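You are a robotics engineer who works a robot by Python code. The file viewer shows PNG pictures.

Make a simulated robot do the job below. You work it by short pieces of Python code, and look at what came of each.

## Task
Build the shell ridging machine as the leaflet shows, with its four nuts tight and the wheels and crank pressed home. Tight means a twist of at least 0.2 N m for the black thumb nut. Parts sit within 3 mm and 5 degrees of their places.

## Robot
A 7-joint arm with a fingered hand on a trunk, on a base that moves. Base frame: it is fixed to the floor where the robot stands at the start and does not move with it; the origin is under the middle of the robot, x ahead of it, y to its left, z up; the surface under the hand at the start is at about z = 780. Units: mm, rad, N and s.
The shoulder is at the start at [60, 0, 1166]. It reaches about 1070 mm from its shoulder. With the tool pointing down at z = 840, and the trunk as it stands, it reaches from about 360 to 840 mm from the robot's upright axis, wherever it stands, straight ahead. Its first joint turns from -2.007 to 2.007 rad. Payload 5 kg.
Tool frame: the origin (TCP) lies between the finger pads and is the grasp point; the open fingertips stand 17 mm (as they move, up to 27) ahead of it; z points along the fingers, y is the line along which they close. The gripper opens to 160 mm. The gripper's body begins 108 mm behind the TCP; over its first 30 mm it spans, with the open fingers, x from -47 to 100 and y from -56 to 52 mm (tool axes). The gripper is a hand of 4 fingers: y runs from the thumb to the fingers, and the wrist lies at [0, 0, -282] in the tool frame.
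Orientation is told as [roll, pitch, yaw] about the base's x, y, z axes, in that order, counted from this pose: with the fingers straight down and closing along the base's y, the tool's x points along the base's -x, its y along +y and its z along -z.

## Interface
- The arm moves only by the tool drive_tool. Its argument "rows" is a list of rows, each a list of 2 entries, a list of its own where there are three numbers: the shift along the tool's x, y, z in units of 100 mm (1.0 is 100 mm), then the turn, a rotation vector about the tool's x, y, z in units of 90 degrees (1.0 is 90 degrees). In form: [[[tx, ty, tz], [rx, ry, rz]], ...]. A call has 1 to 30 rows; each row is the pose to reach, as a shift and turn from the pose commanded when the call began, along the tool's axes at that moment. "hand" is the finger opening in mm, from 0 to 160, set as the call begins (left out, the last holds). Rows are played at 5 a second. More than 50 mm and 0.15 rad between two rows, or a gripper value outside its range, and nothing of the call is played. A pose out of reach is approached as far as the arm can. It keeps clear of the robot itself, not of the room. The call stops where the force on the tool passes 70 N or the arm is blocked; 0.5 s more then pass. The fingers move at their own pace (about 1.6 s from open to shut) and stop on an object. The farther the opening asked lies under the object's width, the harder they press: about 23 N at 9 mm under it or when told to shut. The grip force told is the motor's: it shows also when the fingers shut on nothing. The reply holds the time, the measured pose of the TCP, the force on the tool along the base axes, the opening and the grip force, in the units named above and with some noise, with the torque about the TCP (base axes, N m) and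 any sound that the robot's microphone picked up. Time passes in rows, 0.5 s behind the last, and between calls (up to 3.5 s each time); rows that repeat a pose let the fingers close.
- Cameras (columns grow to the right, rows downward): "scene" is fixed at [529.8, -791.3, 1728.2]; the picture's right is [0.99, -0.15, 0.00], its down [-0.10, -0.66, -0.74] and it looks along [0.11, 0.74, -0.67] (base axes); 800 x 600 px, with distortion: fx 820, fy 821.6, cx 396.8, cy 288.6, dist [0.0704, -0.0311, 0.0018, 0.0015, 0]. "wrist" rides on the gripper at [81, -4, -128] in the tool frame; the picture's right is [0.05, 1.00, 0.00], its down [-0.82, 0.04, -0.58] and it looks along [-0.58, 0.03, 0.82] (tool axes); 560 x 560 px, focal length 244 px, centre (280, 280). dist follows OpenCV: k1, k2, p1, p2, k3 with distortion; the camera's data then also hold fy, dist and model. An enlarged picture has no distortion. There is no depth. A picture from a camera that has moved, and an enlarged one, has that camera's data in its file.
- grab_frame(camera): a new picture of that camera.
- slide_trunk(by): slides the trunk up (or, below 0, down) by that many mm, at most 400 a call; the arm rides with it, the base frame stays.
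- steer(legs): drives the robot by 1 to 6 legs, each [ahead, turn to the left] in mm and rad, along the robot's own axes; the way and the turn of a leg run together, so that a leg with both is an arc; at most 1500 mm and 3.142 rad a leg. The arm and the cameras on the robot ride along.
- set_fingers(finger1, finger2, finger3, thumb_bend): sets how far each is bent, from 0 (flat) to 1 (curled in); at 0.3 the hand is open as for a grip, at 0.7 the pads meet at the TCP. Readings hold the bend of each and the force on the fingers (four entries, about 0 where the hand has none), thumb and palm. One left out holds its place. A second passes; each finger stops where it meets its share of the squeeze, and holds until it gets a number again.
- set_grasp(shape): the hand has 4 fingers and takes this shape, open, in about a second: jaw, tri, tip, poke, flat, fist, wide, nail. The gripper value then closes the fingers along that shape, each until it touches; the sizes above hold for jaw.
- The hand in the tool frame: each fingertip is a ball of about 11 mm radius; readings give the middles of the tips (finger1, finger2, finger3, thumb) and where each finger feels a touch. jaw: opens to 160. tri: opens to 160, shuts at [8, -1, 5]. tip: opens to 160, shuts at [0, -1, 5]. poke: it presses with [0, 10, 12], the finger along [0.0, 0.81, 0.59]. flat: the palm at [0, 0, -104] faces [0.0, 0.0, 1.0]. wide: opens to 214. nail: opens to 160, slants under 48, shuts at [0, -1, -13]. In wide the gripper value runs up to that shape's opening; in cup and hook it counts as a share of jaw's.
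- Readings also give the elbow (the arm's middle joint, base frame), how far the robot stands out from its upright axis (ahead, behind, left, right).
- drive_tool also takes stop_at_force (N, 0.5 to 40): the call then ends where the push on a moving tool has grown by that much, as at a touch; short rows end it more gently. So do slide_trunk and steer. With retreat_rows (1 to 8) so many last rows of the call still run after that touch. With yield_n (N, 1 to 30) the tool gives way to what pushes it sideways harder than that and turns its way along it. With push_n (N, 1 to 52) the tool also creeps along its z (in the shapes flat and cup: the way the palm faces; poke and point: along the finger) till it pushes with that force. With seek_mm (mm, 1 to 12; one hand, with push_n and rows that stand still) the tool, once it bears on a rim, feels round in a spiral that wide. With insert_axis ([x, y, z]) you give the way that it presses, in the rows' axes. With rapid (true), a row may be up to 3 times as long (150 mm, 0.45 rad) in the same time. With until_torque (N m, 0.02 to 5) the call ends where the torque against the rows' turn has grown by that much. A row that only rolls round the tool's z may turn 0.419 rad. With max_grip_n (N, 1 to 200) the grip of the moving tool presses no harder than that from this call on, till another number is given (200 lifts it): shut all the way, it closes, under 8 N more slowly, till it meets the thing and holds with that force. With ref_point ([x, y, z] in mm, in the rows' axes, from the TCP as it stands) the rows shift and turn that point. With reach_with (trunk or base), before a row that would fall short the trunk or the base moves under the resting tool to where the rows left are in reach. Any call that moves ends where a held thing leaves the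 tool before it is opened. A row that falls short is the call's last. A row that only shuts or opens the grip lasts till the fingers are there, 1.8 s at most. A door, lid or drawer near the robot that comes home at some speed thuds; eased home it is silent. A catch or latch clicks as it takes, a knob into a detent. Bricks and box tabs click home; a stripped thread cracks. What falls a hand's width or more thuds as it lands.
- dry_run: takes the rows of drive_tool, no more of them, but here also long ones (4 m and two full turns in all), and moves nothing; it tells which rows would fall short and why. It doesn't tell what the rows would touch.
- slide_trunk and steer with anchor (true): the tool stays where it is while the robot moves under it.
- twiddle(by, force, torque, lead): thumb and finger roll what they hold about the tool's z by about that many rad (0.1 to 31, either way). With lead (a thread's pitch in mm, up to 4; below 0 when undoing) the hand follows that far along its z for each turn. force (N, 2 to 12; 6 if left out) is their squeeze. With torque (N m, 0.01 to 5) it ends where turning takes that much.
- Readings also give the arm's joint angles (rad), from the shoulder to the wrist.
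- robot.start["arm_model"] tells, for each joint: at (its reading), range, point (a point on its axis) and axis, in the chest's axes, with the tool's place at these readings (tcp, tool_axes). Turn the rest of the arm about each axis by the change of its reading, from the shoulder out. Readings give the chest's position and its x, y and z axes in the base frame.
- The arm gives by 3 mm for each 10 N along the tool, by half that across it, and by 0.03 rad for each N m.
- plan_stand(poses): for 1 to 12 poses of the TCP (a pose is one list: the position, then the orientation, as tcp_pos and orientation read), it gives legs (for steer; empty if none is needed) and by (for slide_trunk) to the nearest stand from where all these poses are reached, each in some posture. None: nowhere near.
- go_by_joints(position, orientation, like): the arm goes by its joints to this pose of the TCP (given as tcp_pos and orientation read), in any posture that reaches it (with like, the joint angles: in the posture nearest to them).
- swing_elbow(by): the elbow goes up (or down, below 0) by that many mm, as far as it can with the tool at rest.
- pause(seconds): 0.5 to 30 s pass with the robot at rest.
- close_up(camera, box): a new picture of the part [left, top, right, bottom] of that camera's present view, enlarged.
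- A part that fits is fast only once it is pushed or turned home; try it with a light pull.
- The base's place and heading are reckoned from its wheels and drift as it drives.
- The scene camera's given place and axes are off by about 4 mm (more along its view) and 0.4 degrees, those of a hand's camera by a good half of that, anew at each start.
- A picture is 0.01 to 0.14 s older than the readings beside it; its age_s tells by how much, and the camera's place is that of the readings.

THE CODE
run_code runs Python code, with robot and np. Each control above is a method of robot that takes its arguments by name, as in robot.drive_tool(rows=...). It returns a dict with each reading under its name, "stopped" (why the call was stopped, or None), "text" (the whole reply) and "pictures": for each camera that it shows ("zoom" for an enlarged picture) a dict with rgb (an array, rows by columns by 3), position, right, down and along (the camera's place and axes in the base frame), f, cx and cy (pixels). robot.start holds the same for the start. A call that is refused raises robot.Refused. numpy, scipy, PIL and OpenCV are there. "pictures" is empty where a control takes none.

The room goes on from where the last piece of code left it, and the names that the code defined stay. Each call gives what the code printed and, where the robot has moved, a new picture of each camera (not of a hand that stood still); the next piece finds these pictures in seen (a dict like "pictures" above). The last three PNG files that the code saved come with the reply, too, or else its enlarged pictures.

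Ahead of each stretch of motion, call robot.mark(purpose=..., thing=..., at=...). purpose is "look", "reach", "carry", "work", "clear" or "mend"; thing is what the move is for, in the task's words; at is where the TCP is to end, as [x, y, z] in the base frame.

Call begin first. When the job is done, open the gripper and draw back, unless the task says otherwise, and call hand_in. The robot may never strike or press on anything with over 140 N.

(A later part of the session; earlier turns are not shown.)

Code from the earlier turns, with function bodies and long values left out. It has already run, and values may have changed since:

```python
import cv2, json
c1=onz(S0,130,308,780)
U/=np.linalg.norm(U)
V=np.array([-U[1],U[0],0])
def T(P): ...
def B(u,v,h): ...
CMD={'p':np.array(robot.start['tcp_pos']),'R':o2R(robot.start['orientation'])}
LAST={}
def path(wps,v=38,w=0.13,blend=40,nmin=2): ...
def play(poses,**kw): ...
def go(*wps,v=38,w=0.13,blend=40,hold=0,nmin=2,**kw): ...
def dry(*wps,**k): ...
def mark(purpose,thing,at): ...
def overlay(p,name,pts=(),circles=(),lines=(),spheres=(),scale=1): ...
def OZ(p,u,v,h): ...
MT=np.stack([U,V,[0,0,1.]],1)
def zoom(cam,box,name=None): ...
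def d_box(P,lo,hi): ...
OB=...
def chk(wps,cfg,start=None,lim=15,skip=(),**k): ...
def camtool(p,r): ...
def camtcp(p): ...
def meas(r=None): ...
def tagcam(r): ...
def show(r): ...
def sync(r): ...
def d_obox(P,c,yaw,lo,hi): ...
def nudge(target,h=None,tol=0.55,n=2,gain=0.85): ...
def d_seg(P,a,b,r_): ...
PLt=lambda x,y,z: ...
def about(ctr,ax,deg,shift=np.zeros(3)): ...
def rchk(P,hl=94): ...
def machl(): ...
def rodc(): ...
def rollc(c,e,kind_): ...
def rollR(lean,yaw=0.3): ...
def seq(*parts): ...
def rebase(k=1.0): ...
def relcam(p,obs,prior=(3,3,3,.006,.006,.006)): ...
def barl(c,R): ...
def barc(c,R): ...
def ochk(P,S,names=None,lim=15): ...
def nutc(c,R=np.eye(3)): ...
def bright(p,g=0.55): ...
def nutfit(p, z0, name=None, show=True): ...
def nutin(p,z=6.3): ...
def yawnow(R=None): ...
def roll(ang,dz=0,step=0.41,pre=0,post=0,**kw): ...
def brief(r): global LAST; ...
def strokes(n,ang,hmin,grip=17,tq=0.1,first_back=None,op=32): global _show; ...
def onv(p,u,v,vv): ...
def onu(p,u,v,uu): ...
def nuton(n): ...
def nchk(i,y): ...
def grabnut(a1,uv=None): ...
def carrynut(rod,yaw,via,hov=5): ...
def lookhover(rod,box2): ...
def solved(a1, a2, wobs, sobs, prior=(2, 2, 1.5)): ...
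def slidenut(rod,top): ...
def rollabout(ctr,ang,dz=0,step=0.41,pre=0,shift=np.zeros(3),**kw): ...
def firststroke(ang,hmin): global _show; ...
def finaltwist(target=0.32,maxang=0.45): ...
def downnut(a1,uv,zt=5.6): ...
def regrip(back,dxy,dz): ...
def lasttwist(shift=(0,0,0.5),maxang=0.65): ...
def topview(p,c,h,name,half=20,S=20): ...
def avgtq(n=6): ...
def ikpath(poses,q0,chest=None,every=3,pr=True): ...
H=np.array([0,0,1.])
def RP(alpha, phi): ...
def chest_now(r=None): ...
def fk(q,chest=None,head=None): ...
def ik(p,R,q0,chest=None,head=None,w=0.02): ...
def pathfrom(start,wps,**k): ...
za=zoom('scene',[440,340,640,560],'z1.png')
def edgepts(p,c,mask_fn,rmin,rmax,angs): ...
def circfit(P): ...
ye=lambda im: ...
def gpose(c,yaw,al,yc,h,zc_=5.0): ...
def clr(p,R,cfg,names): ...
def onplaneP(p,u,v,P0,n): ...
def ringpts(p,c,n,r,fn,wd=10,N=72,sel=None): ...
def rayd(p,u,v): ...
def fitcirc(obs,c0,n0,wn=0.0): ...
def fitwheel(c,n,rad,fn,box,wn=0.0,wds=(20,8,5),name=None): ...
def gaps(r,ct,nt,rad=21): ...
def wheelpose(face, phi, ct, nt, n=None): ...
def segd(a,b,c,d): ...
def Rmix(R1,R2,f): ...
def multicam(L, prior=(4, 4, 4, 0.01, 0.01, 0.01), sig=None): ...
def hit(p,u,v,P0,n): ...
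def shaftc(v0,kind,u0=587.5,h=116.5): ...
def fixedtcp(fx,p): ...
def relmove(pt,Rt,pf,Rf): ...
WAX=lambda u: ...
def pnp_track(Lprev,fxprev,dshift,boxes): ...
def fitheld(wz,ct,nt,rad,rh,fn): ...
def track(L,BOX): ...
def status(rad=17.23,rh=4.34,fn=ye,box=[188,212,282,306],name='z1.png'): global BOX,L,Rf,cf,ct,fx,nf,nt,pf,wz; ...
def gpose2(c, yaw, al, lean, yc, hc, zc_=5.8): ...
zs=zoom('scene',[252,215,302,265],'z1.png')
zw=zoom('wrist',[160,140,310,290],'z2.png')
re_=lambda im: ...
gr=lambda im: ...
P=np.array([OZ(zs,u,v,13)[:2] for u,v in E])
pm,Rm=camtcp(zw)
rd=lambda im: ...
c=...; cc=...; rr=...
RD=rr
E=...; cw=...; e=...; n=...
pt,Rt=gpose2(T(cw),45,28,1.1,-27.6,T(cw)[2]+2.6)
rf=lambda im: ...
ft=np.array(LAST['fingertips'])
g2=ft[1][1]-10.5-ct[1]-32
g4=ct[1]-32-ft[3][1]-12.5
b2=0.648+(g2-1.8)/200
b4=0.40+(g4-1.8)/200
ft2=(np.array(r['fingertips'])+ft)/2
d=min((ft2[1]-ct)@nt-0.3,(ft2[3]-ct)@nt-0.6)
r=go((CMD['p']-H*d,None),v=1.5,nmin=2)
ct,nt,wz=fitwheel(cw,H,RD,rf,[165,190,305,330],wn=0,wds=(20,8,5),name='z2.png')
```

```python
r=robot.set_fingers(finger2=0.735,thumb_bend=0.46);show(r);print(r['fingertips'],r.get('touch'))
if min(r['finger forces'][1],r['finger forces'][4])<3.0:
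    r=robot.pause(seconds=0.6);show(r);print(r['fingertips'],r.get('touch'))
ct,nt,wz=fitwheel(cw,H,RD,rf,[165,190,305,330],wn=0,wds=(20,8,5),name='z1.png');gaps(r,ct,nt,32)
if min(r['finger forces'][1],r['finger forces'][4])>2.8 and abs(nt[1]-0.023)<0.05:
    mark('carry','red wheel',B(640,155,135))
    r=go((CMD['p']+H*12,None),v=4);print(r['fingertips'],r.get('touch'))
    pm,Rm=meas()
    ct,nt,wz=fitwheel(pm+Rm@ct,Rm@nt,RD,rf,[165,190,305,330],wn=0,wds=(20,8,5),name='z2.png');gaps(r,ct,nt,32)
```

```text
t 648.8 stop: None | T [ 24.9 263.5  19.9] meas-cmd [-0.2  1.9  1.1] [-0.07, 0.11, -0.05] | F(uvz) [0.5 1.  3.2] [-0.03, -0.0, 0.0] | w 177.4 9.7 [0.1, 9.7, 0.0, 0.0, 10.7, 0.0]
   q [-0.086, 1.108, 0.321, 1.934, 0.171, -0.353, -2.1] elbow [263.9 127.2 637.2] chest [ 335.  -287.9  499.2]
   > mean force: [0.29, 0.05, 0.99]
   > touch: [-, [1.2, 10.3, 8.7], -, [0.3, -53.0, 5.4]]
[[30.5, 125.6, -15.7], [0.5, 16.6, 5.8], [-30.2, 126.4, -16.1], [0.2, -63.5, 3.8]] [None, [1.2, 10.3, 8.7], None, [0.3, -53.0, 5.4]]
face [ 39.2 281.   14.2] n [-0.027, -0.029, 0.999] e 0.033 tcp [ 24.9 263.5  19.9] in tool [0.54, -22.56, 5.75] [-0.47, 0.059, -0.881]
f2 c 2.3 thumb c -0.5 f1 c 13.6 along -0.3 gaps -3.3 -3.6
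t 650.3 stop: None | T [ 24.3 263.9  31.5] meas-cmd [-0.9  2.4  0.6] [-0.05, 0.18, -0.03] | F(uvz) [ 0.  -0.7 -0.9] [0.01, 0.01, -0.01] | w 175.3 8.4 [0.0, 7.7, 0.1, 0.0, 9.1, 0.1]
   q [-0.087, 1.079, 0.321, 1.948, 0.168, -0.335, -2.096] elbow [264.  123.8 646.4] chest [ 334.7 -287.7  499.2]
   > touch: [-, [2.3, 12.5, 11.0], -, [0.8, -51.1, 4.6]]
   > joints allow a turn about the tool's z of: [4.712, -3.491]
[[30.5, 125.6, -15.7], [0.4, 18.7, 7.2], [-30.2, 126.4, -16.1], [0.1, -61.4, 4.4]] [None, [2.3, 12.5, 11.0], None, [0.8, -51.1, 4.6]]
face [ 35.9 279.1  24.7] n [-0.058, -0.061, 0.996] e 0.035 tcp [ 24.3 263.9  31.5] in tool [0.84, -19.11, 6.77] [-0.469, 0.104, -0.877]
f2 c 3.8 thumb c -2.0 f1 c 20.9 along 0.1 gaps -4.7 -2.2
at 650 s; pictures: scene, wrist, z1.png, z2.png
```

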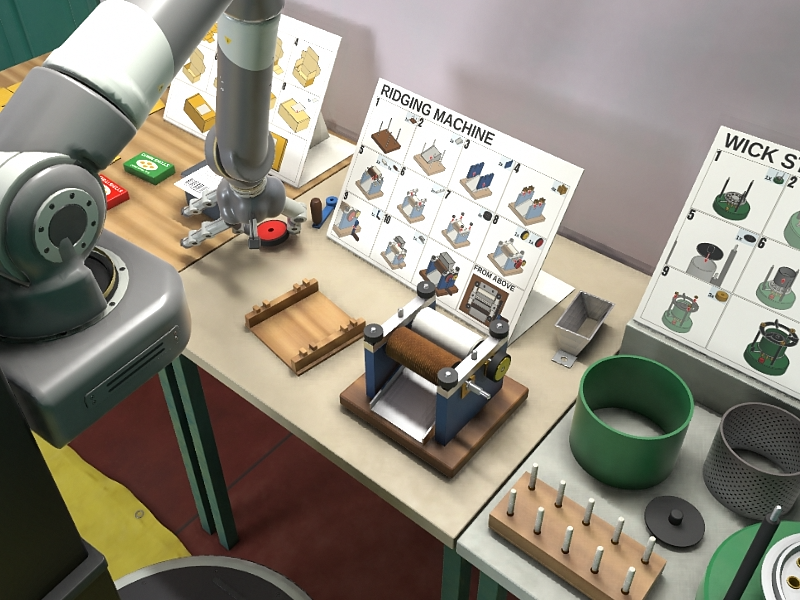

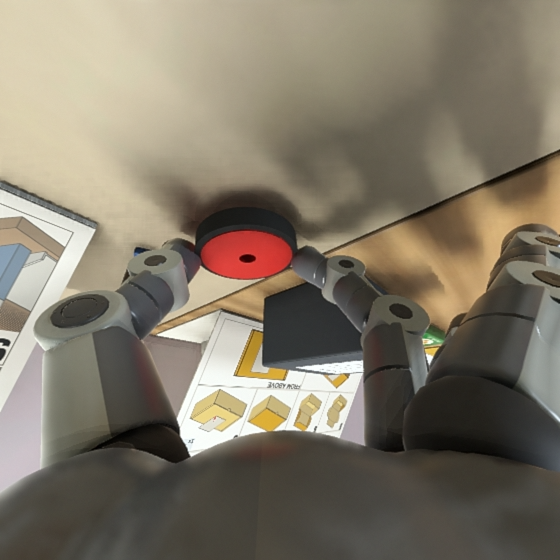

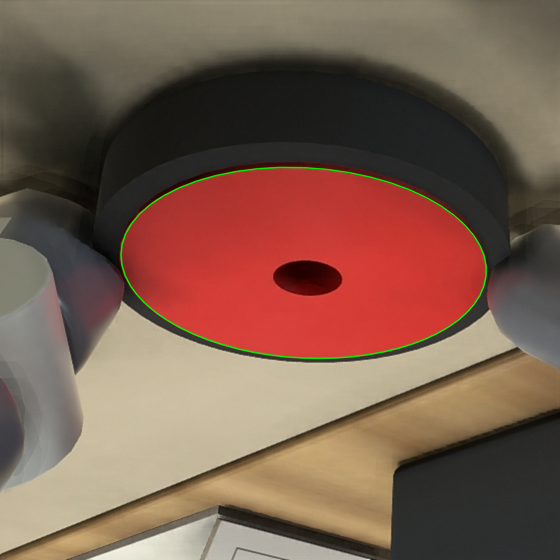

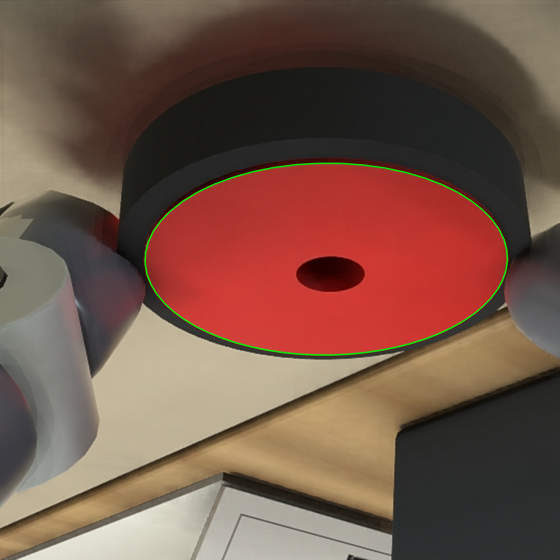

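```python
mark('mend','red wheel',CMD['p']-H*12)
r=go((CMD['p']-H*11.6,None),v=4,max_grip_n=8);print(r['fingertips'],r.get('touch'))
r=robot.set_fingers(finger2=0.625,thumb_bend=0.435);show(r);print(r['fingertips'],r.get('touch'))
pm,Rm=meas()
ct,nt,wz=fitwheel(pm+Rm@ct,H,RD,rf,[175,190,315,330],wn=0,wds=(25,10,5),name='z2.png');gaps(r,ct,nt,32)
```

```text
t 651.7 stop: None | T [ 23.7 263.2  19.4] meas-cmd [-1.5  1.6  0.2] [-0.13, 0.21, 0.08] | F(uvz) [-0.6 -0.   2.7] [0.08, 0.04, 0.01] | w 179.2 5.4 [0.0, 5.8, 0.0, 0.1, 5.2, 0.0]
   q [-0.079, 1.107, 0.328, 1.937, 0.18, -0.353, -2.115] elbow [262.9 129.2 635.1] chest [ 334.2 -287.7  499.3]
   > touch: [-, [0.6, 7.5, 8.0], -, [0.3, -53.8, 5.5]]
   > joints allow a turn about the tool's z of: [4.363, -3.316]
[[30.5, 125.6, -15.7], [0.1, 16.1, 6.0], [-30.2, 126.4, -16.1], [-0.4, -65.4, 3.8]] [None, [0.6, 7.5, 8.0], None, [0.3, -53.8, 5.5]]
t 653.0 stop: None | T [ 25.7 261.7  20.3] meas-cmd [0.5 0.2 1.1] [-0.08, 0.17, -0.01] | F(uvz) [ 0.8 -0.4 -0.4] [-0.03, -0.0, -0.02] | w 183.3 0.0 [0.0, 0.1, 0.1, 0.1, 0.0, 0.1]
   q [-0.079, 1.108, 0.326, 1.937, 0.182, -0.353, -2.115] elbow [262.9 129.2 635.1] chest [ 334.3 -287.6  499.3]
   > mean force: [0.17, 0.25, 0.56]
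[[30.5, 125.6, -15.7], [-0.3, 25.8, 5.9], [-30.2, 126.4, -16.1], [-0.6, -68.7, 4.6]] None
face [ 40.8 279.7  14. ] n [0.001, -0.004, 1.0] e 0.029 tcp [ 25.7 261.7  20.3] in tool [1.01, -23.5, 6.08] [-0.47, 0.023, -0.882]
f2 c 1.9 thumb c 1.0 f1 c 8.7 along 0.9 gaps 6.8 0.7
at 653 s; pictures: scene, wrist, z2.png
```

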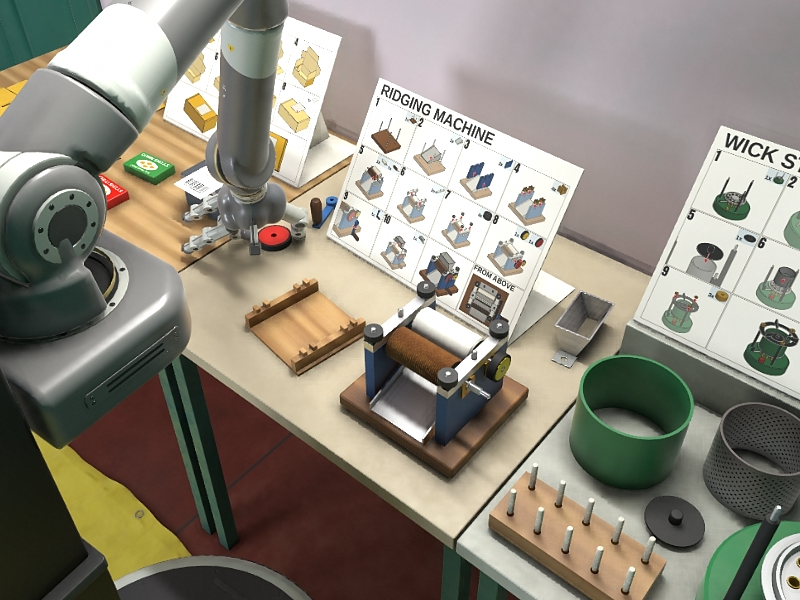

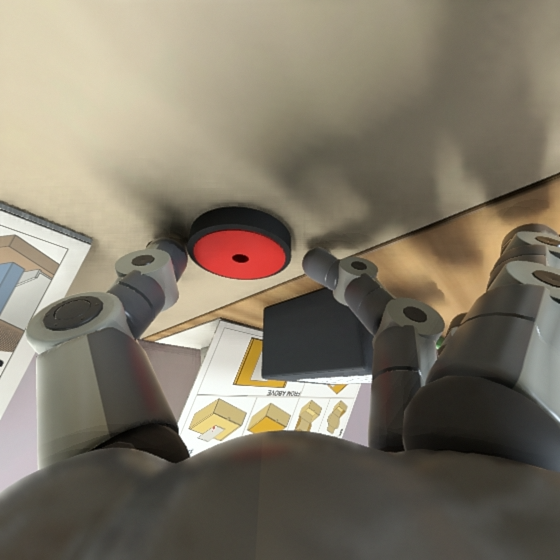

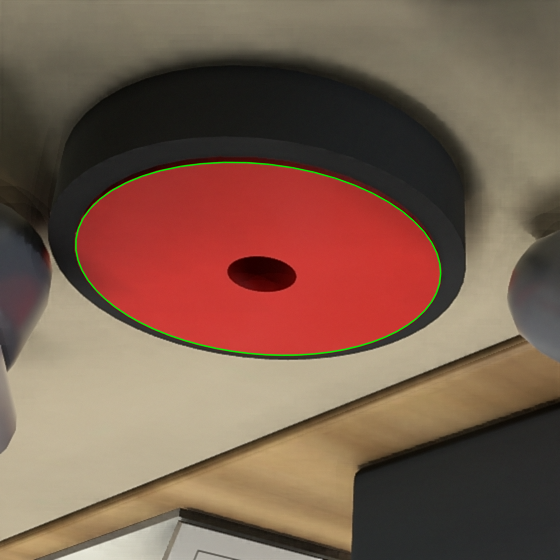

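```python
r=robot.set_fingers(finger2=0.705,thumb_bend=0.46);show(r);print(r['fingertips'],r.get('touch'))
if min(r['finger forces'][1],r['finger forces'][4])<2.3:
    r=robot.pause(seconds=0.6);show(r);print(r['fingertips'],r.get('touch'))
pm,Rm=meas()
ct,nt,wz=fitwheel(pm+Rm@ct,H,RD,rf,[175,190,315,330],wn=0,wds=(20,8,5),name='z1.png');gaps(r,ct,nt,32)
if min(r['finger forces'][1],r['finger forces'][4])>2.2 and abs(nt[1]-0.023)<0.03:
    mark('carry','red wheel',B(640,155,135))
    r=go((CMD['p']+H*12,None),v=4);print(r['fingertips'],r.get('touch'))
    pm,Rm=meas()
    ct,nt,wz=fitwheel(pm+Rm@ct,Rm@nt,RD,rf,[175,190,315,330],wn=0,wds=(20,8,5),name='z2.png');gaps(r,ct,nt,32)
```

```text
t 654.3 stop: None | T [ 25.7 261.6  20.7] meas-cmd [0.6 0.  1.4] [-0.06, 0.17, -0.02] | F(uvz) [-0.6 -0.   1.1] [0.03, -0.04, -0.02] | w 175.8 1.4 [0.0, 0.8, 0.0, 0.0, 1.1, 0.0]
   q [-0.079, 1.108, 0.326, 1.937, 0.182, -0.353, -2.115] elbow [262.9 129.2 635.1] chest [ 334.3 -287.8  499.3]
   > mean force: [0.08, -0.12, 0.16]
   > touch: [-, [0.9, 13.5, 8.1], -, [3.4, -56.3, 10.7]]
[[30.5, 125.6, -15.7], [-0.3, 22.9, 7.8], [-30.2, 126.4, -16.1], [0.4, -61.1, 4.6]] [None, [0.9, 13.5, 8.1], None, [3.4, -56.3, 10.7]]
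t 654.9 stop: None | T [ 25.7 261.6  20.5] meas-cmd [0.5 0.1 1.3] [-0.08, 0.17, -0.01] | F(uvz) [-0.2 -0.6 -0.3] [-0.04, 0.03, 0.02] | w 176.6 0.3 [0.1, 1.2, 0.0, 0.1, 0.5, 0.0]
   q [-0.079, 1.108, 0.326, 1.937, 0.182, -0.353, -2.115] elbow [262.9 129.2 635.1] chest [ 334.2 -287.7  499.3]
   > mean force: [-0.5, 0.35, 0.89]
   > touch: [-, [3.3, 15.3, 12.6], -, [1.0, -49.9, 6.3]]
[[30.5, 125.6, -15.7], [0.5, 21.9, 7.8], [-30.2, 126.4, -16.1], [0.1, -61.6, 3.3]] [None, [3.3, 15.3, 12.6], None, [1.0, -49.9, 6.3]]
face [ 44.1 270.9  19. ] n [-0.009, 0.034, 0.999] e 0.275 tcp [ 25.7 261.6  20.5] in tool [6.3, -19.64, -2.11] [-0.499, 0.003, -0.866]
f2 c -5.6 thumb c -1.7 f1 c 0.1 along 9.0 gaps -1.0 -2.5
at 655 s; pictures: scene, wrist, z1.png
```

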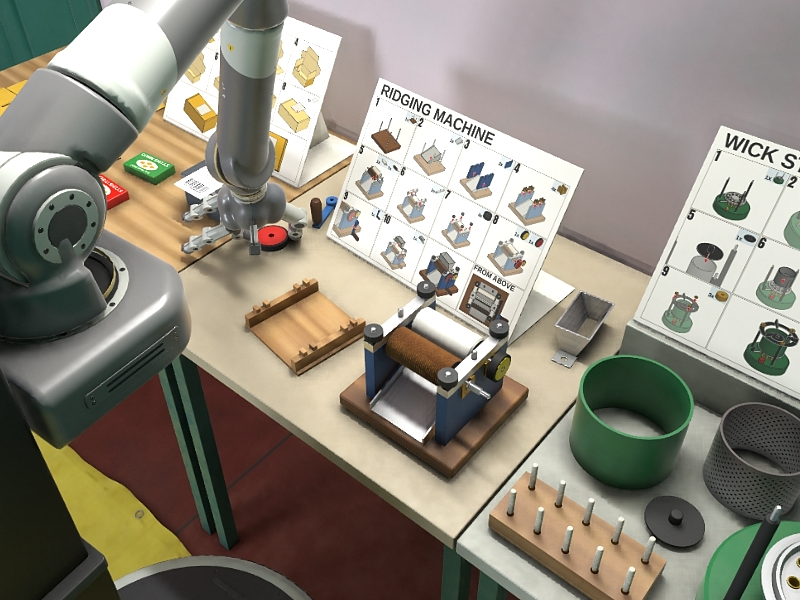

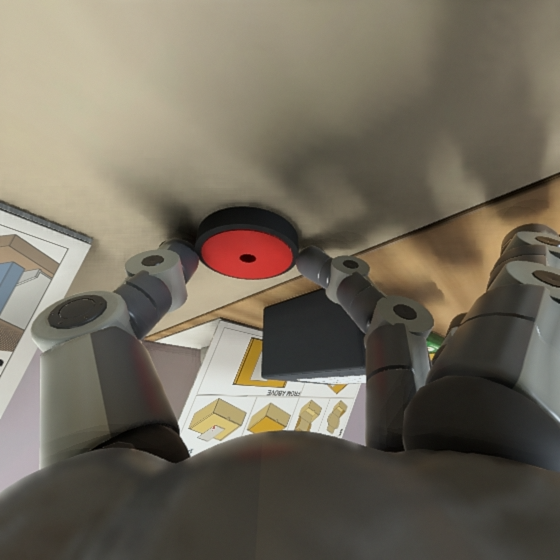

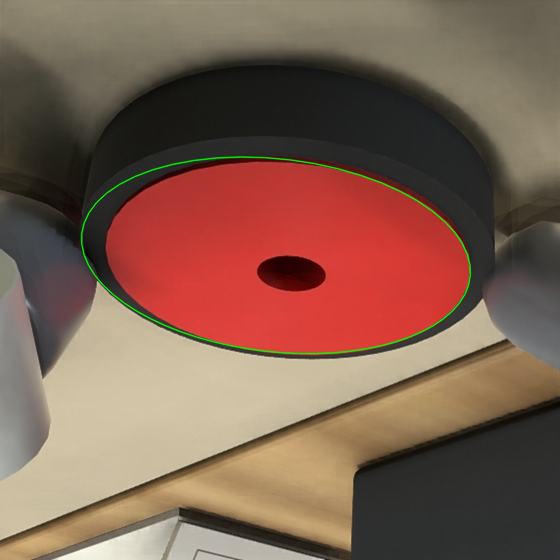

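```python
r=robot.set_fingers(finger2=0.70,thumb_bend=0.505);show(r);print(r['fingertips'],r.get('touch'))
pm,Rm=meas()
ct,nt,wz=fitwheel(pm+Rm@np.array([1.0,-18.5,6.1]),H,RD,rf,[175,190,315,330],wn=0,wds=(15,8,5),name='z1.png');gaps(r,ct,nt,32)
```

```text
t 655.8 stop: None | T [ 25.4 262.8  20.9] meas-cmd [0.2 1.3 1.7] [-0.0, 0.27, -0.04] | F(uvz) [0.9 1.2 3.5] [-0.04, 0.01, 0.0] | w 170.7 6.5 [0.0, 7.2, 0.0, 0.0, 5.6, 0.0]
   q [-0.075, 1.107, 0.33, 1.939, 0.178, -0.353, -2.115] elbow [264.4 128.9 637.7] chest [ 334.5 -287.8  499.3]
   > mean force: [1.01, -0.26, 2.4]
   > touch: [-, [2.1, 18.5, 12.8], -, [-0.4, -46.4, 5.0]]
[[30.5, 125.6, -15.7], [0.3, 25.9, 9.3], [-30.2, 126.4, -16.1], [0.1, -55.3, 2.8]] [None, [2.1, 18.5, 12.8], None, [-0.4, -46.4, 5.0]]
face [ 38.5 274.4  16.8] n [0.001, 0.043, 0.999] e 0.280 tcp [ 25.4 262.8  20.9] in tool [2.81, -17.46, 2.79] [-0.501, -0.01, -0.866]
f2 c -4.8 thumb c 1.7 f1 c 0.8 along 3.9 gaps 0.9 -6.7
at 656 s; pictures: scene, wrist, z1.png
```

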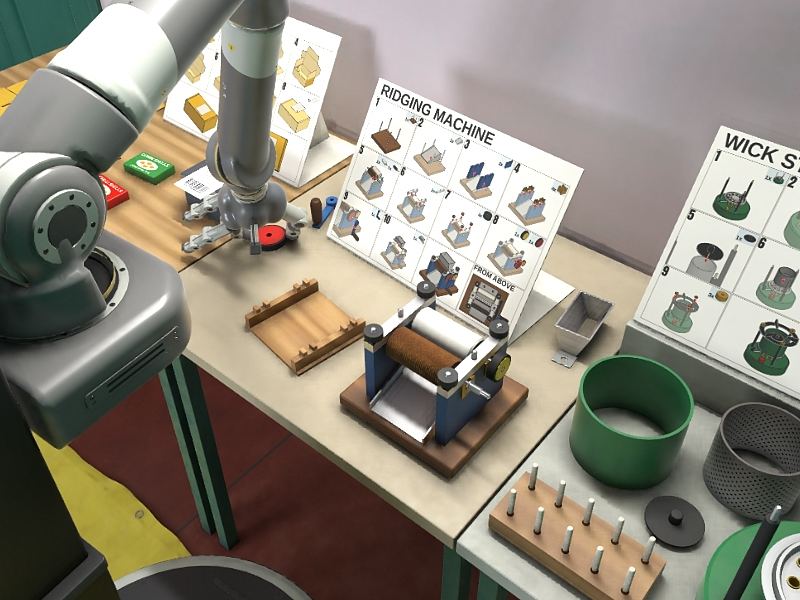

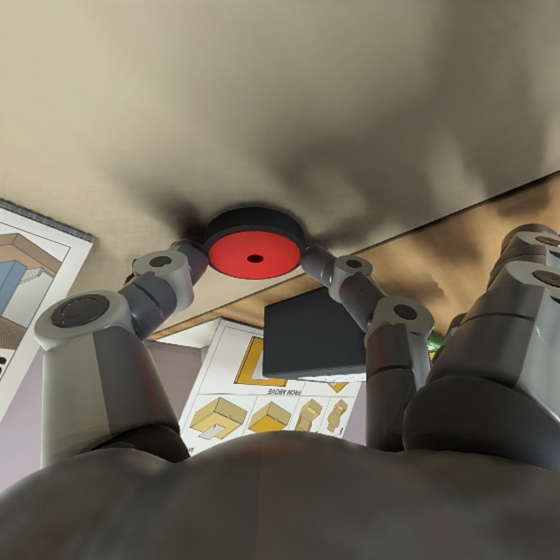

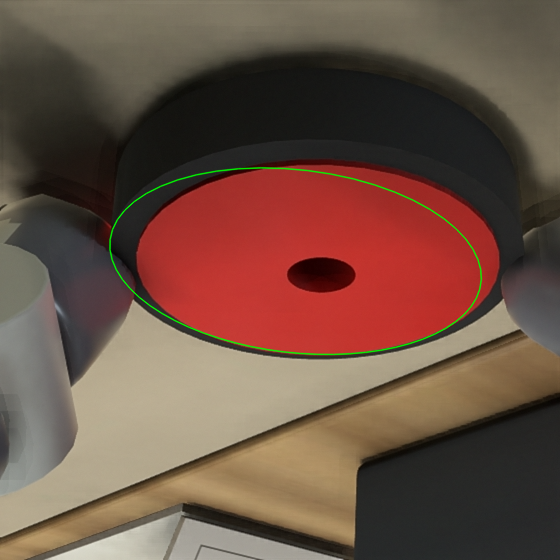

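```python
def blobfit(box,rad,fn,thr,n0,c0,name=None):
    wz=zoom('wrist',box);im=np.asarray(wz['rgb']).astype(np.float32)
    m=(fn(im)>thr).astype(np.uint8);m=cv2.morphologyEx(m,cv2.MORPH_OPEN,np.ones((7,7),np.uint8))
    cs_,_=cv2.findContours(m,cv2.RETR_EXTERNAL,cv2.CHAIN_APPROX_NONE);E=max(cs_,key=cv2.contourArea)[::8,0,:].astype(float)
    c,n,e=fitcirc([(wz,E,rad,0)],c0,n0,5)
    for wd in (5,4):
        E=ringpts(wz,c,n,rad,fn,wd);c,n,e=fitcirc([(wz,E,rad,0)],c,n,0)
    pm,Rm=camtcp(wz);print('face',T(c).round(2),'n',(n@MT).round(3).tolist(),'e %.3f'%e,'in tool',((c-pm)@Rm).round(2).tolist(),(n@Rm).round(3).tolist())
    if name: overlay(wz,name,circles=[(c,n,rad)])
    return (c-pm)@Rm,n@Rm,wz
ct,nt,wz=blobfit([180,190,320,330],RD,rf,85,H,pm+Rm@np.array([1,-14,6.]),'z1.png');gaps(LAST,ct,nt,32)
def angs(r,nt):
    o=[]
    for i in (1,3):
        d=np.array(r['touch'][i])-np.array(r['fingertips'][i]);o.append(round(float(np.degrees(np.arcsin(-(d@nt)/np.linalg.norm(d)))),1))
    print('contact angles',o)
angs(LAST,nt)
```

```text
face [ 34.  274.2  14.5] n [-0.038, -0.038, 0.999] e 0.033 in tool [1.19, -14.23, 6.35] [-0.474, 0.075, -0.878]
f2 c 0.8 thumb c 0.6 f1 c 15.9 along 0.7 gaps -2.4 -3.4
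contact angles [32.3, 6.4]
at 656 s; pictures: z1.png
```

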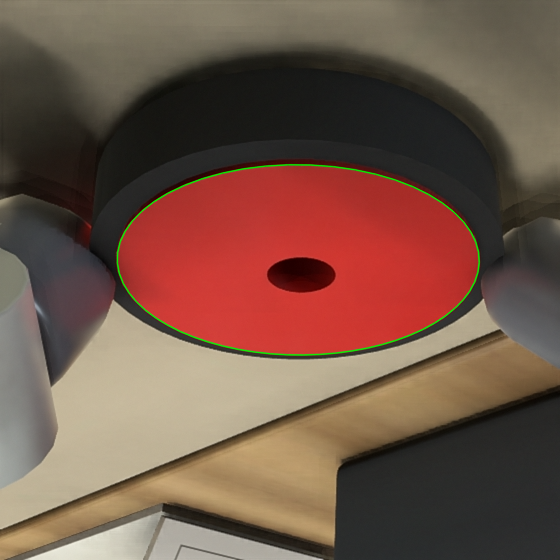

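```python
mark('carry','red wheel',B(640,155,135))
r=go((CMD['p']+H*12,None),v=4);print(r['fingertips'],r.get('touch'))
pm,Rm=meas()
ct,nt,wz=blobfit([180,190,320,330],RD,rf,85,Rm@nt,pm+Rm@ct,'z1.png');gaps(r,ct,nt,32);angs(r,nt)
```

```text
t 657.1 stop: None | T [ 25.  261.9  32.4] meas-cmd [-0.2  0.4  1.2] [-0.07, 0.17, 0.1] | F(uvz) [ 1.5 -0.9 -0.9] [0.01, 0.02, 0.01] | w 168.2 4.7 [0.0, 4.7, 0.0, 0.0, 4.9, 0.0]
   q [-0.082, 1.077, 0.326, 1.951, 0.182, -0.337, -2.11] elbow [263.8 123.3 648.8] chest [ 334.2 -287.7  499.3]
   > touch: [-, [1.2, 20.5, 12.5], -, [-0.4, -43.3, 5.7]]
   > joints allow a turn about the tool's z of: [4.712, -3.491]
[[30.5, 125.6, -15.7], [0.1, 28.4, 9.1], [-30.2, 126.4, -16.1], [-0.3, -52.6, 5.4]] [None, [1.2, 20.5, 12.5], None, [-0.4, -43.3, 5.7]]
face [ 31.7 272.3  24.4] n [-0.037, -0.048, 0.998] e 0.035 in tool [1.48, -12.27, 8.09] [-0.465, 0.081, -0.882]
f2 c 3.0 thumb c -0.1 f1 c 18.6 along 1.0 gaps -1.8 -4.2
contact angles [28.6, -3.3]
at 657 s; pictures: scene, wrist, z1.png
```

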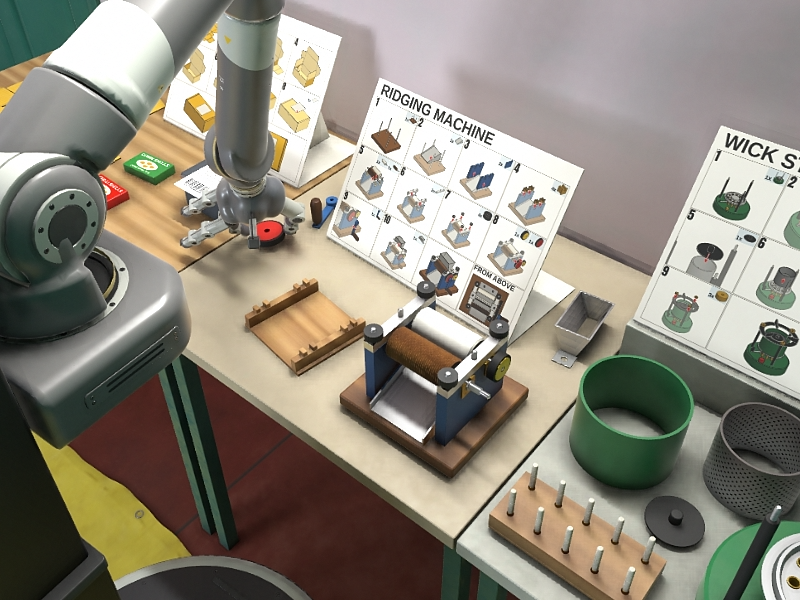

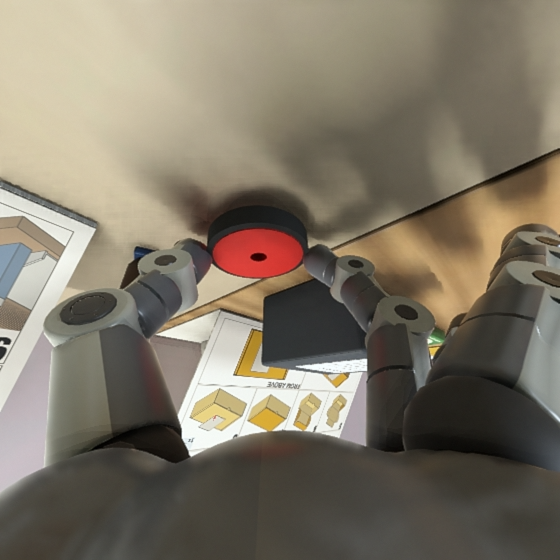

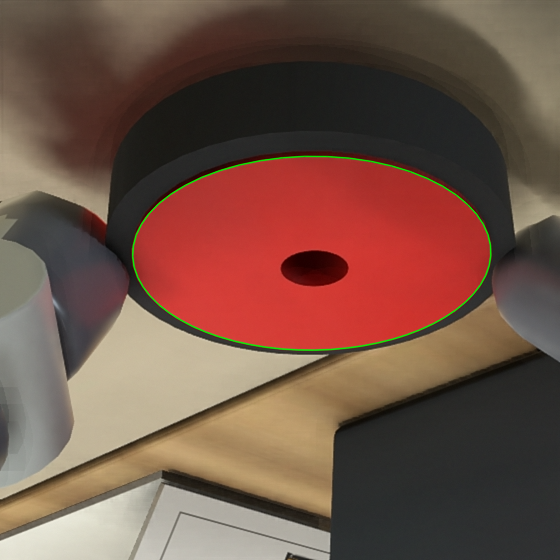

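```python
ct0,nt0=ct.copy(),nt.copy()
r=go((CMD['p']+H*25+U*8,None),v=5);print(r['fingertips'],r.get('touch'))
pm,Rm=meas()
ct,nt,wz=blobfit([180,190,320,330],RD,rf,85,Rm@nt,pm+Rm@ct,'z1.png');gaps(r,ct,nt,32);angs(r,nt);print('shift',(ct-ct0).round(2).tolist(),(nt-nt0).round(3).tolist())
cfgR=(125,28,125,-53)
BAX=lambda u:B(u,140.3+(u-587)*0.0052,116.9)
for phi in (35,40,45,50,55):
    for uf in (640,600.5):
        p,R=wheelpose(BAX(uf),phi,ct,nt)
        print(phi,uf,T(p).round(),{k:v for k,v in clr(p,R,cfgR,list(OB)).items() if v[0]<22})
```

```text
t 659.1 stop: None | T [ 31.5 262.7  57. ] meas-cmd [-1.7  1.2  0.8] [-0.05, 0.2, 0.03] | F(uvz) [-0.2 -0.7 -0.1] [0.01, 0.01, 0.02] | w 167.6 4.7 [0.0, 4.7, 0.0, 0.0, 5.2, 0.0]
   q [-0.061, 1.012, 0.333, 1.997, 0.164, -0.311, -2.105] elbow [270.5 114.8 671.7] chest [ 334.1 -287.7  499.3]
   > touch: [-, [1.0, 20.0, 12.0], -, [0.2, -42.3, 5.9]]
   > joints allow a turn about the tool's z of: [5.411, -3.491]
[[30.5, 125.6, -15.7], [0.1, 28.4, 9.1], [-30.2, 126.4, -16.1], [0.0, -52.8, 4.0]] [None, [1.0, 20.0, 12.0], None, [0.2, -42.3, 5.9]]
face [ 37.3 272.1  49.1] n [-0.05, -0.062, 0.997] e 0.031 in tool [1.44, -10.89, 7.95] [-0.464, 0.1, -0.88]
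f2 c 3.6 thumb c -0.1 f1 c 21.0 along 0.6 gaps -3.2 -2.6
contact angles [25.3, 3.8]
shift [-0.04, 1.38, -0.14] [0.0, 0.02, 0.002]
35 640 [649. 147. 125.] {'wick': (14.2, 'thumb'), 'srod': (9.6, 'wrist')}
35 600.5 [609. 147. 125.] {'plateR': (7.4, 'thumb'), 'rodFR': (12.7, 'thumb'), 'barR': (15.9, 'f2'), 'pinR': (21.2, 'f2'), 'wick': (19.7, 'palm'), 'yellow': (2.2, 'f2')}
40 640 [649. 146. 126.] {'wick': (8.3, 'thumb'), 'srod': (10.5, 'wrist')}
40 600.5 [609. 146. 126.] {'plateR': (7.4, 'thumb'), 'rodFR': (12.7, 'thumb'), 'barR': (16.2, 'f2'), 'pinR': (21.0, 'f2'), 'wick': (15.3, 'palm'), 'yellow': (5.3, 'f2')}
45 640 [649. 146. 126.] {'wick': (2.7, 'thumb'), 'srod': (12.2, 'wrist')}
45 600.5 [609. 145. 126.] {'plateR': (7.3, 'thumb'), 'rodFR': (12.8, 'thumb'), 'barR': (16.6, 'f2'), 'pinR': (21.0, 'f2'), 'wick': (11.2, 'palm'), 'yellow': (8.5, 'f2')}
50 640 [649. 145. 126.] {'wick': (-2.7, 'thumb'), 'srod': (14.3, 'wrist')}
50 600.5 [609. 145. 126.] {'plateR': (7.3, 'thumb'), 'rodFR': (13.2, 'thumb'), 'barR': (17.3, 'f2'), 'pinR': (21.1, 'f2'), 'wick': (7.3, 'palm'), 'yellow': (11.8, 'f2')}
55 640 [649. 144. 127.] {'wick': (-7.6, 'thumb'), 'srod': (16.6, 'wrist')}
55 600.5 [609. 144. 127.] {'plateR': (7.3, 'thumb'), 'rodFR': (13.9, 'thumb'), 'barR': (17.9, 'f2'), 'pinR': (21.4, 'f2'), 'wick': (3.8, 'palm'), 'yellow': (15.0, 'f2')}
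at 659 s; pictures: scene, wrist, z1.png
```

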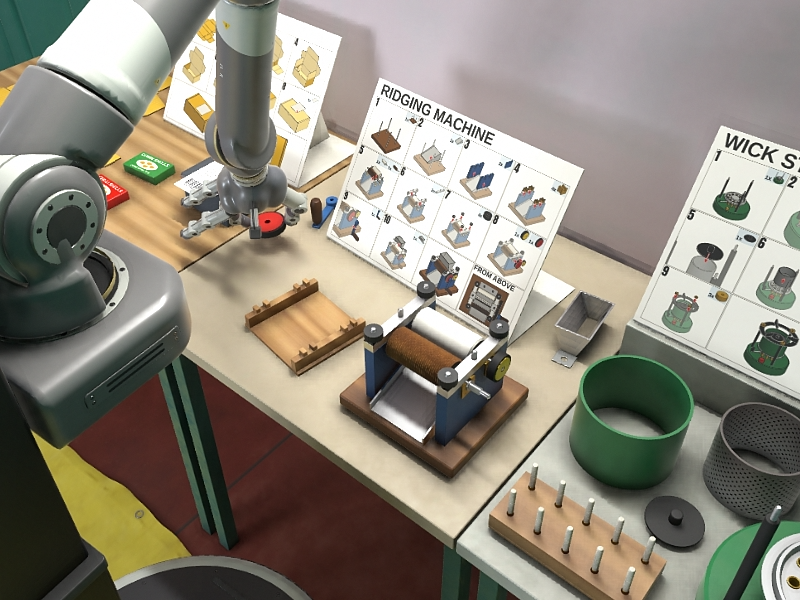

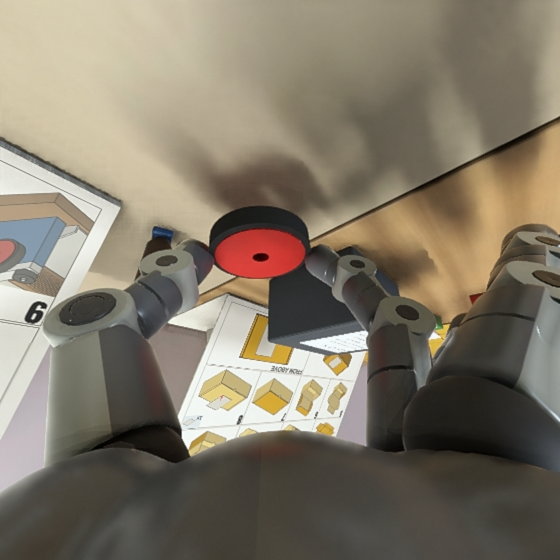

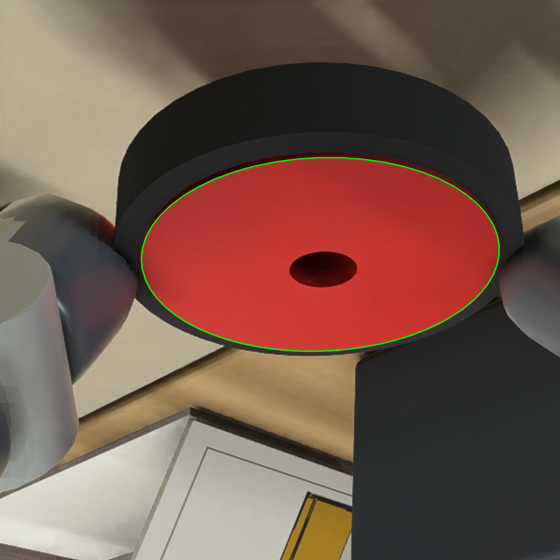

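```python
ct0,nt0=ct.copy(),nt.copy()
r=robot.pause(seconds=1.2);show(r);print(r['fingertips'],r['bend'],r.get('touch'))
pm,Rm=meas()
ct,nt,wz=blobfit([180,190,320,330],RD,rf,85,Rm@nt,pm+Rm@ct,'z1.png');gaps(r,ct,nt,32);angs(r,nt);print('shift',(ct-ct0).round(2).tolist(),(nt-nt0).round(3).tolist())
zc_=zoom('scene',[235,270,375,385],'z2.png')
```

```text
t 660.3 stop: None | T [ 31.6 262.9  57.1] meas-cmd [-1.6  1.3  0.8] [-0.03, 0.21, 0.03] | F(uvz) [ 0.8 -0.  -0.5] [-0.04, -0.0, 0.04] | w 167.6 5.4 [0.0, 4.7, 0.0, 0.0, 5.1, 0.0]
   q [-0.061, 1.012, 0.333, 1.997, 0.164, -0.311, -2.105] elbow [270.5 114.8 671.7] chest [ 334.2 -287.6  499.3]
   > mean force: [-0.02, 0.08, -0.59]
   > touch: [-, [1.7, 19.8, 11.9], -, [-0.6, -41.5, 6.1]]
[[30.5, 125.6, -15.7], [0.1, 28.4, 9.1], [-30.2, 126.4, -16.1], [0.0, -52.8, 4.0]] [0.0, 0.6, 0.0, 0.5] [None, [1.7, 19.8, 11.9], None, [-0.6, -41.5, 6.1]]
face [ 37.4 272.3  49.2] n [-0.05, -0.063, 0.997] e 0.031 in tool [1.42, -10.89, 7.98] [-0.464, 0.1, -0.88]
f2 c 3.6 thumb c -0.0 f1 c 21.0 along 0.5 gaps -3.2 -2.6
contact angles [26.3, 2.2]
shift [-0.02, -0.0, 0.03] [-0.0, -0.0, 0.0]
at 660 s; pictures: scene, wrist, z1.png, z2.png
```

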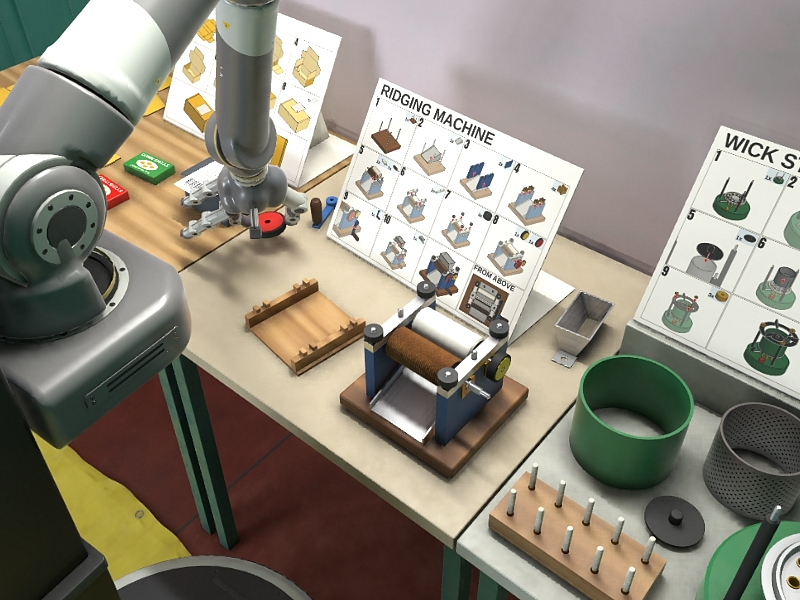

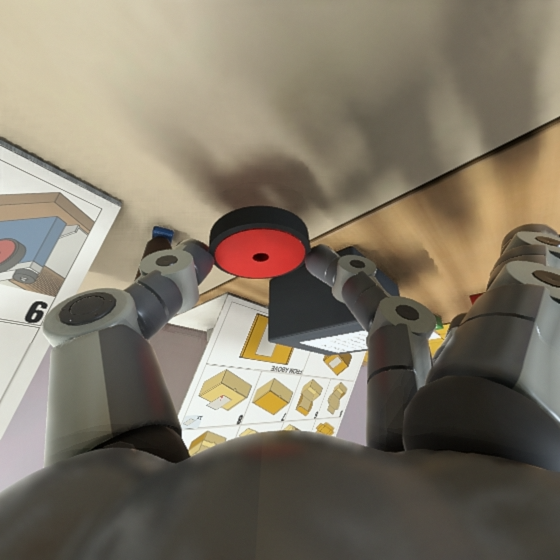

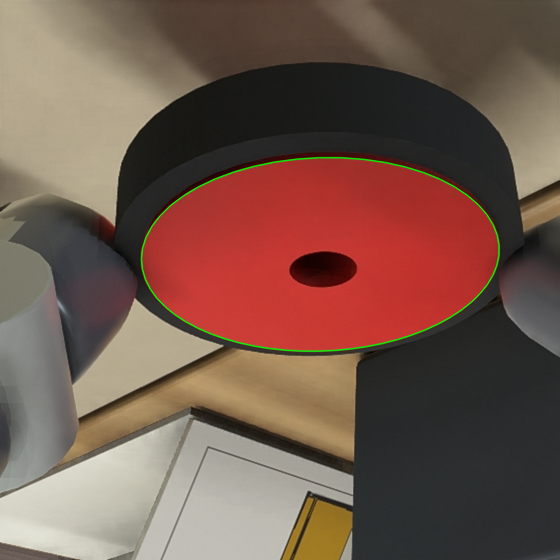

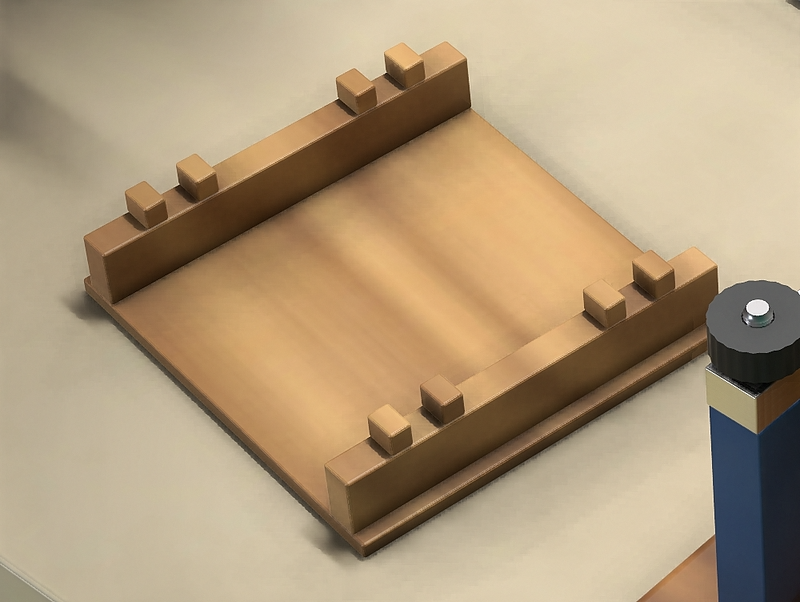

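```python
c0=OZ(za,258,510,0);print('block corner',c0.round(1))
def vh(p,u,v,uv):
    hs=np.arange(0,150,0.25);d=[np.linalg.norm(OZ(p,u,v,h)[:2]-uv[:2]) for h in hs];i=int(np.argmin(d));return hs[i],round(d[i],1)
hb=vh(za,260,478,c0);print('block h',hb)
PINS=[]
for f,t in (((378,405),(387,341)),((318,477),(327,411)),((450,451),(462,387)),((392,524),(402,460)),((524,500),(539,435)),((468,575),(481,511))):
    ft_=OZ(za,*f,hb[0]);print(ft_.round(1),vh(za,*t,ft_));PINS.append(ft_[:2])
print(OZ(za,363,361,hb[0]).round())
```

```text
block corner [690.3  48.9  -0. ]
block h (np.float64(26.5), np.float64(0.9))
[709.1 117.6  26.5] (np.float64(76.75), np.float64(1.0))
[709.8  66.4  26.5] (np.float64(79.0), np.float64(0.4))
[749.1 118.   26.5] (np.float64(77.0), np.float64(0.8))
[749.7  67.7  26.5] (np.float64(77.5), np.float64(1.0))
[789.3 117.5  26.5] (np.float64(78.0), np.float64(0.8))
[790.   67.9  26.5] (np.float64(77.75), np.float64(1.0))
[690. 134.  26.]
at 660 s; pictures: none, as the robot has not moved
```

```python
OB['wick']=lambda P:np.minimum(np.minimum(d_box(P,(705.5,114,0),(875,121.5,79)),d_box(P,(706,63,0),(875,71,79))),d_box(P,(690,48,0),(890,135,27)))
for phi in (30,33,36,40,44):
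    o=[]
    for uf in (638,625,612,599):
        p,R=wheelpose(BAX(uf),phi,ct,nt);o.append({k:v for k,v in clr(p,R,cfgR,['wick','yellow','pot','srod']).items() if v[0]<14})
    print(phi,o)
```

```text
30 [{'wick': (13.6, 'thumb'), 'srod': (11.6, 'wrist')}, {}, {'yellow': (8.0, 'f2')}, {'yellow': (-1.4, 'f2')}]
33 [{'wick': (10.3, 'thumb'), 'srod': (11.6, 'wrist')}, {}, {'yellow': (9.0, 'f2')}, {'yellow': (0.5, 'f2')}]
36 [{'wick': (7.2, 'thumb'), 'srod': (11.7, 'wrist')}, {}, {'yellow': (10.1, 'f2')}, {'yellow': (2.4, 'f2')}]
40 [{'wick': (3.4, 'thumb'), 'srod': (12.4, 'wrist')}, {'wick': (13.0, 'thumb')}, {'yellow': (11.8, 'f2')}, {'yellow': (5.0, 'f2')}]
44 [{'wick': (0.3, 'thumb'), 'srod': (13.7, 'wrist')}, {'wick': (10.9, 'thumb')}, {'yellow': (13.7, 'f2')}, {'yellow': (7.6, 'f2')}]
at 660 s; pictures: none, as the robot has not moved
```

```python
def ringchk(ps,ct,nt,rad,lim=25,names=None):
    a=np.cross(nt,[0,1,0]);a/=np.linalg.norm(a);b=np.cross(nt,a);t=np.linspace(0,2*np.pi,24,endpoint=False)[:,None]
    S=np.vstack([ct-nt*k+q*(a*np.cos(t)+b*np.sin(t)) for k in (0,14.5) for q in (rad,rad/2,5)]);best={}
    for p,R in ps:
        P=(p+S@R.T-c1)@MT
        for n in (names or OB):
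            if n in ('red','table'): continue
            d=OB[n](P).min()
            if d<best.get(n,(lim,))[0]: best[n]=(round(float(d),1),T(p).round().tolist())
    print('wheel:',best);return min([b[0] for b in best.values()]+[lim])
OB.pop('red',None)
ph,Rh=wheelpose(BAX(640),32,ct,nt);R0_=CMD['R']
wps=[(CMD['p']+H*95+U*30-V*20,R0_),(B(330,200,245),Rmix(R0_,Rh,0.25)),(B(600,165,262),Rmix(R0_,Rh,0.72)),(ph+H*70+U*1,Rmix(R0_,Rh,0.96)),(ph,Rh)]
m=chk(wps,cfgR,lim=22,blend=45);m2=ringchk(path(wps,v=5,w=0.05,blend=45),ct,nt,32)
ps=path(wps,v=31,w=0.1,blend=45);print(len(ps));dry(*wps)
Q=ikpath(ps,np.array(LAST['joint angles']),chest_now(),every=4)
```

```text
clear: {'srod': (8.9, 'wrist', [649.0, 147.0, 160.0]), 'wick': (10.6, 'thumb', [649.0, 147.0, 125.0])}
wheel: {'tipB': (8.5, [649.0, 147.0, 125.0]), 'yellow': (23.7, [649.0, 147.0, 130.0])}
33
27 every row is in reach

[ 36. 260.  65.] [-0.1  1.   0.3  2.   0.2 -0.3 -2.1] e0.0 elb [264. 106. 680.] wr [133. 169. 313.]
[ 89. 238. 159.] [ 0.2  0.7  0.5  2.2  0.1 -0.2 -2.1] e0.0 elb [332.  52. 762.] wr [191. 152. 407.]
[203. 220. 200.] [ 0.8  0.7  0.8  2.3 -0.1  0.1 -2.2] e0.0 elb [484.  -6. 770.] wr [325. 154. 445.]
[318. 202. 239.] [ 1.2  0.7  0.9  2.2 -0.1  0.5 -2.4] e0.0 elb [567. -93. 767.] wr [463. 152. 475.]
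[419. 188. 251.] [ 1.4  0.8  0.8  2.  -0.1  0.9 -2.5] e0.0 elb [ 610. -130.  740.] wr [600. 152. 463.]
[520. 175. 257.] [ 1.4  0.9  0.7  1.8 -0.2  1.3 -2.5] e0.0 elb [ 643. -142.  700.] wr [734. 139. 436.]
[605. 162. 248.] [ 1.5  1.1  0.6  1.5 -0.3  1.7 -2.4] e0.0 elb [ 673. -142.  642.] wr [842. 110. 390.]
[640. 151. 203.] [ 1.5  1.3  0.5  1.3 -0.2  1.8 -2.2] e0.0 elb [ 693. -142.  579.] wr [888.  71. 309.]
[649. 147. 125.] [ 1.4  1.5  0.4  1.1 -0.2  1.8 -2.2] e0.0 elb [ 700. -134.  505.] wr [897.  53. 218.]
at 660 s; pictures: scene, wrist
```

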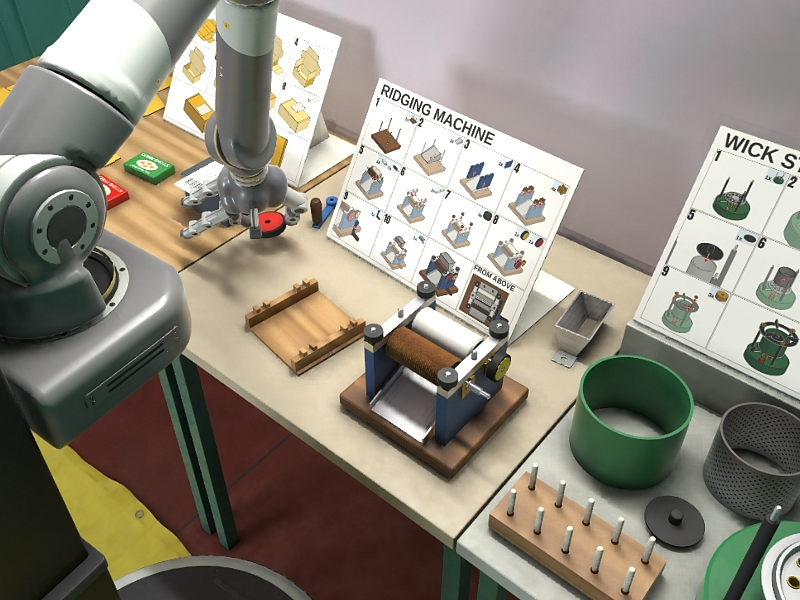

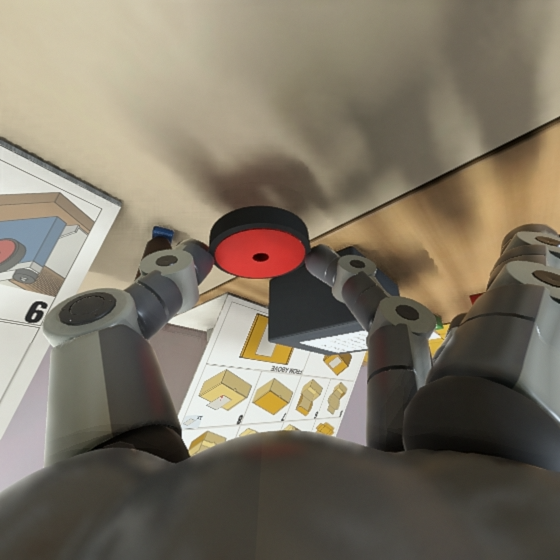

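```python
wps=wps[:3]+[(ph+H*85-U*4,Rmix(R0_,Rh,0.95)),(ph+H*48,Rh)]
ps=path(wps,v=34,w=0.11,blend=45);print(len(ps))
ct0,nt0=ct.copy(),nt.copy()
r=play(ps);print(r['fingertips'],r.get('touch'))
wz=zoom('wrist',[195,190,330,325],'z1.png');a3=zoom('wrist',[20,0,300,280],'z2.png')
```

```text
29
t 666.5 stop: None | T [646.  148.  173.6] meas-cmd [-2.7  0.5  0.9] [-0.24, -0.14, -0.08] | F(uvz) [ 0.1 -0.2 -0.8] [-0.02, -0.02, 0.0] | w 167.4 4.1 [0.0, 4.0, 0.0, 0.0, 4.8, 0.1]
   q [1.463, 1.353, 0.454, 1.248, -0.183, 1.822, -2.129] elbow [ 707.7 -143.8  547. ] chest [ 334.8 -289.2  499.8]
   > touch: [-, [2.1, 20.5, 13.1], -, [-0.3, -42.0, 5.9]]
   > joints allow a turn about the tool's z of: [6.283, -1.396]
[[30.5, 125.6, -15.7], [0.1, 28.4, 9.1], [-30.2, 126.4, -16.1], [0.0, -52.8, 4.0]] [None, [2.1, 20.5, 13.1], None, [-0.3, -42.0, 5.9]]
at 667 s; pictures: scene, wrist, z1.png, z2.png
```

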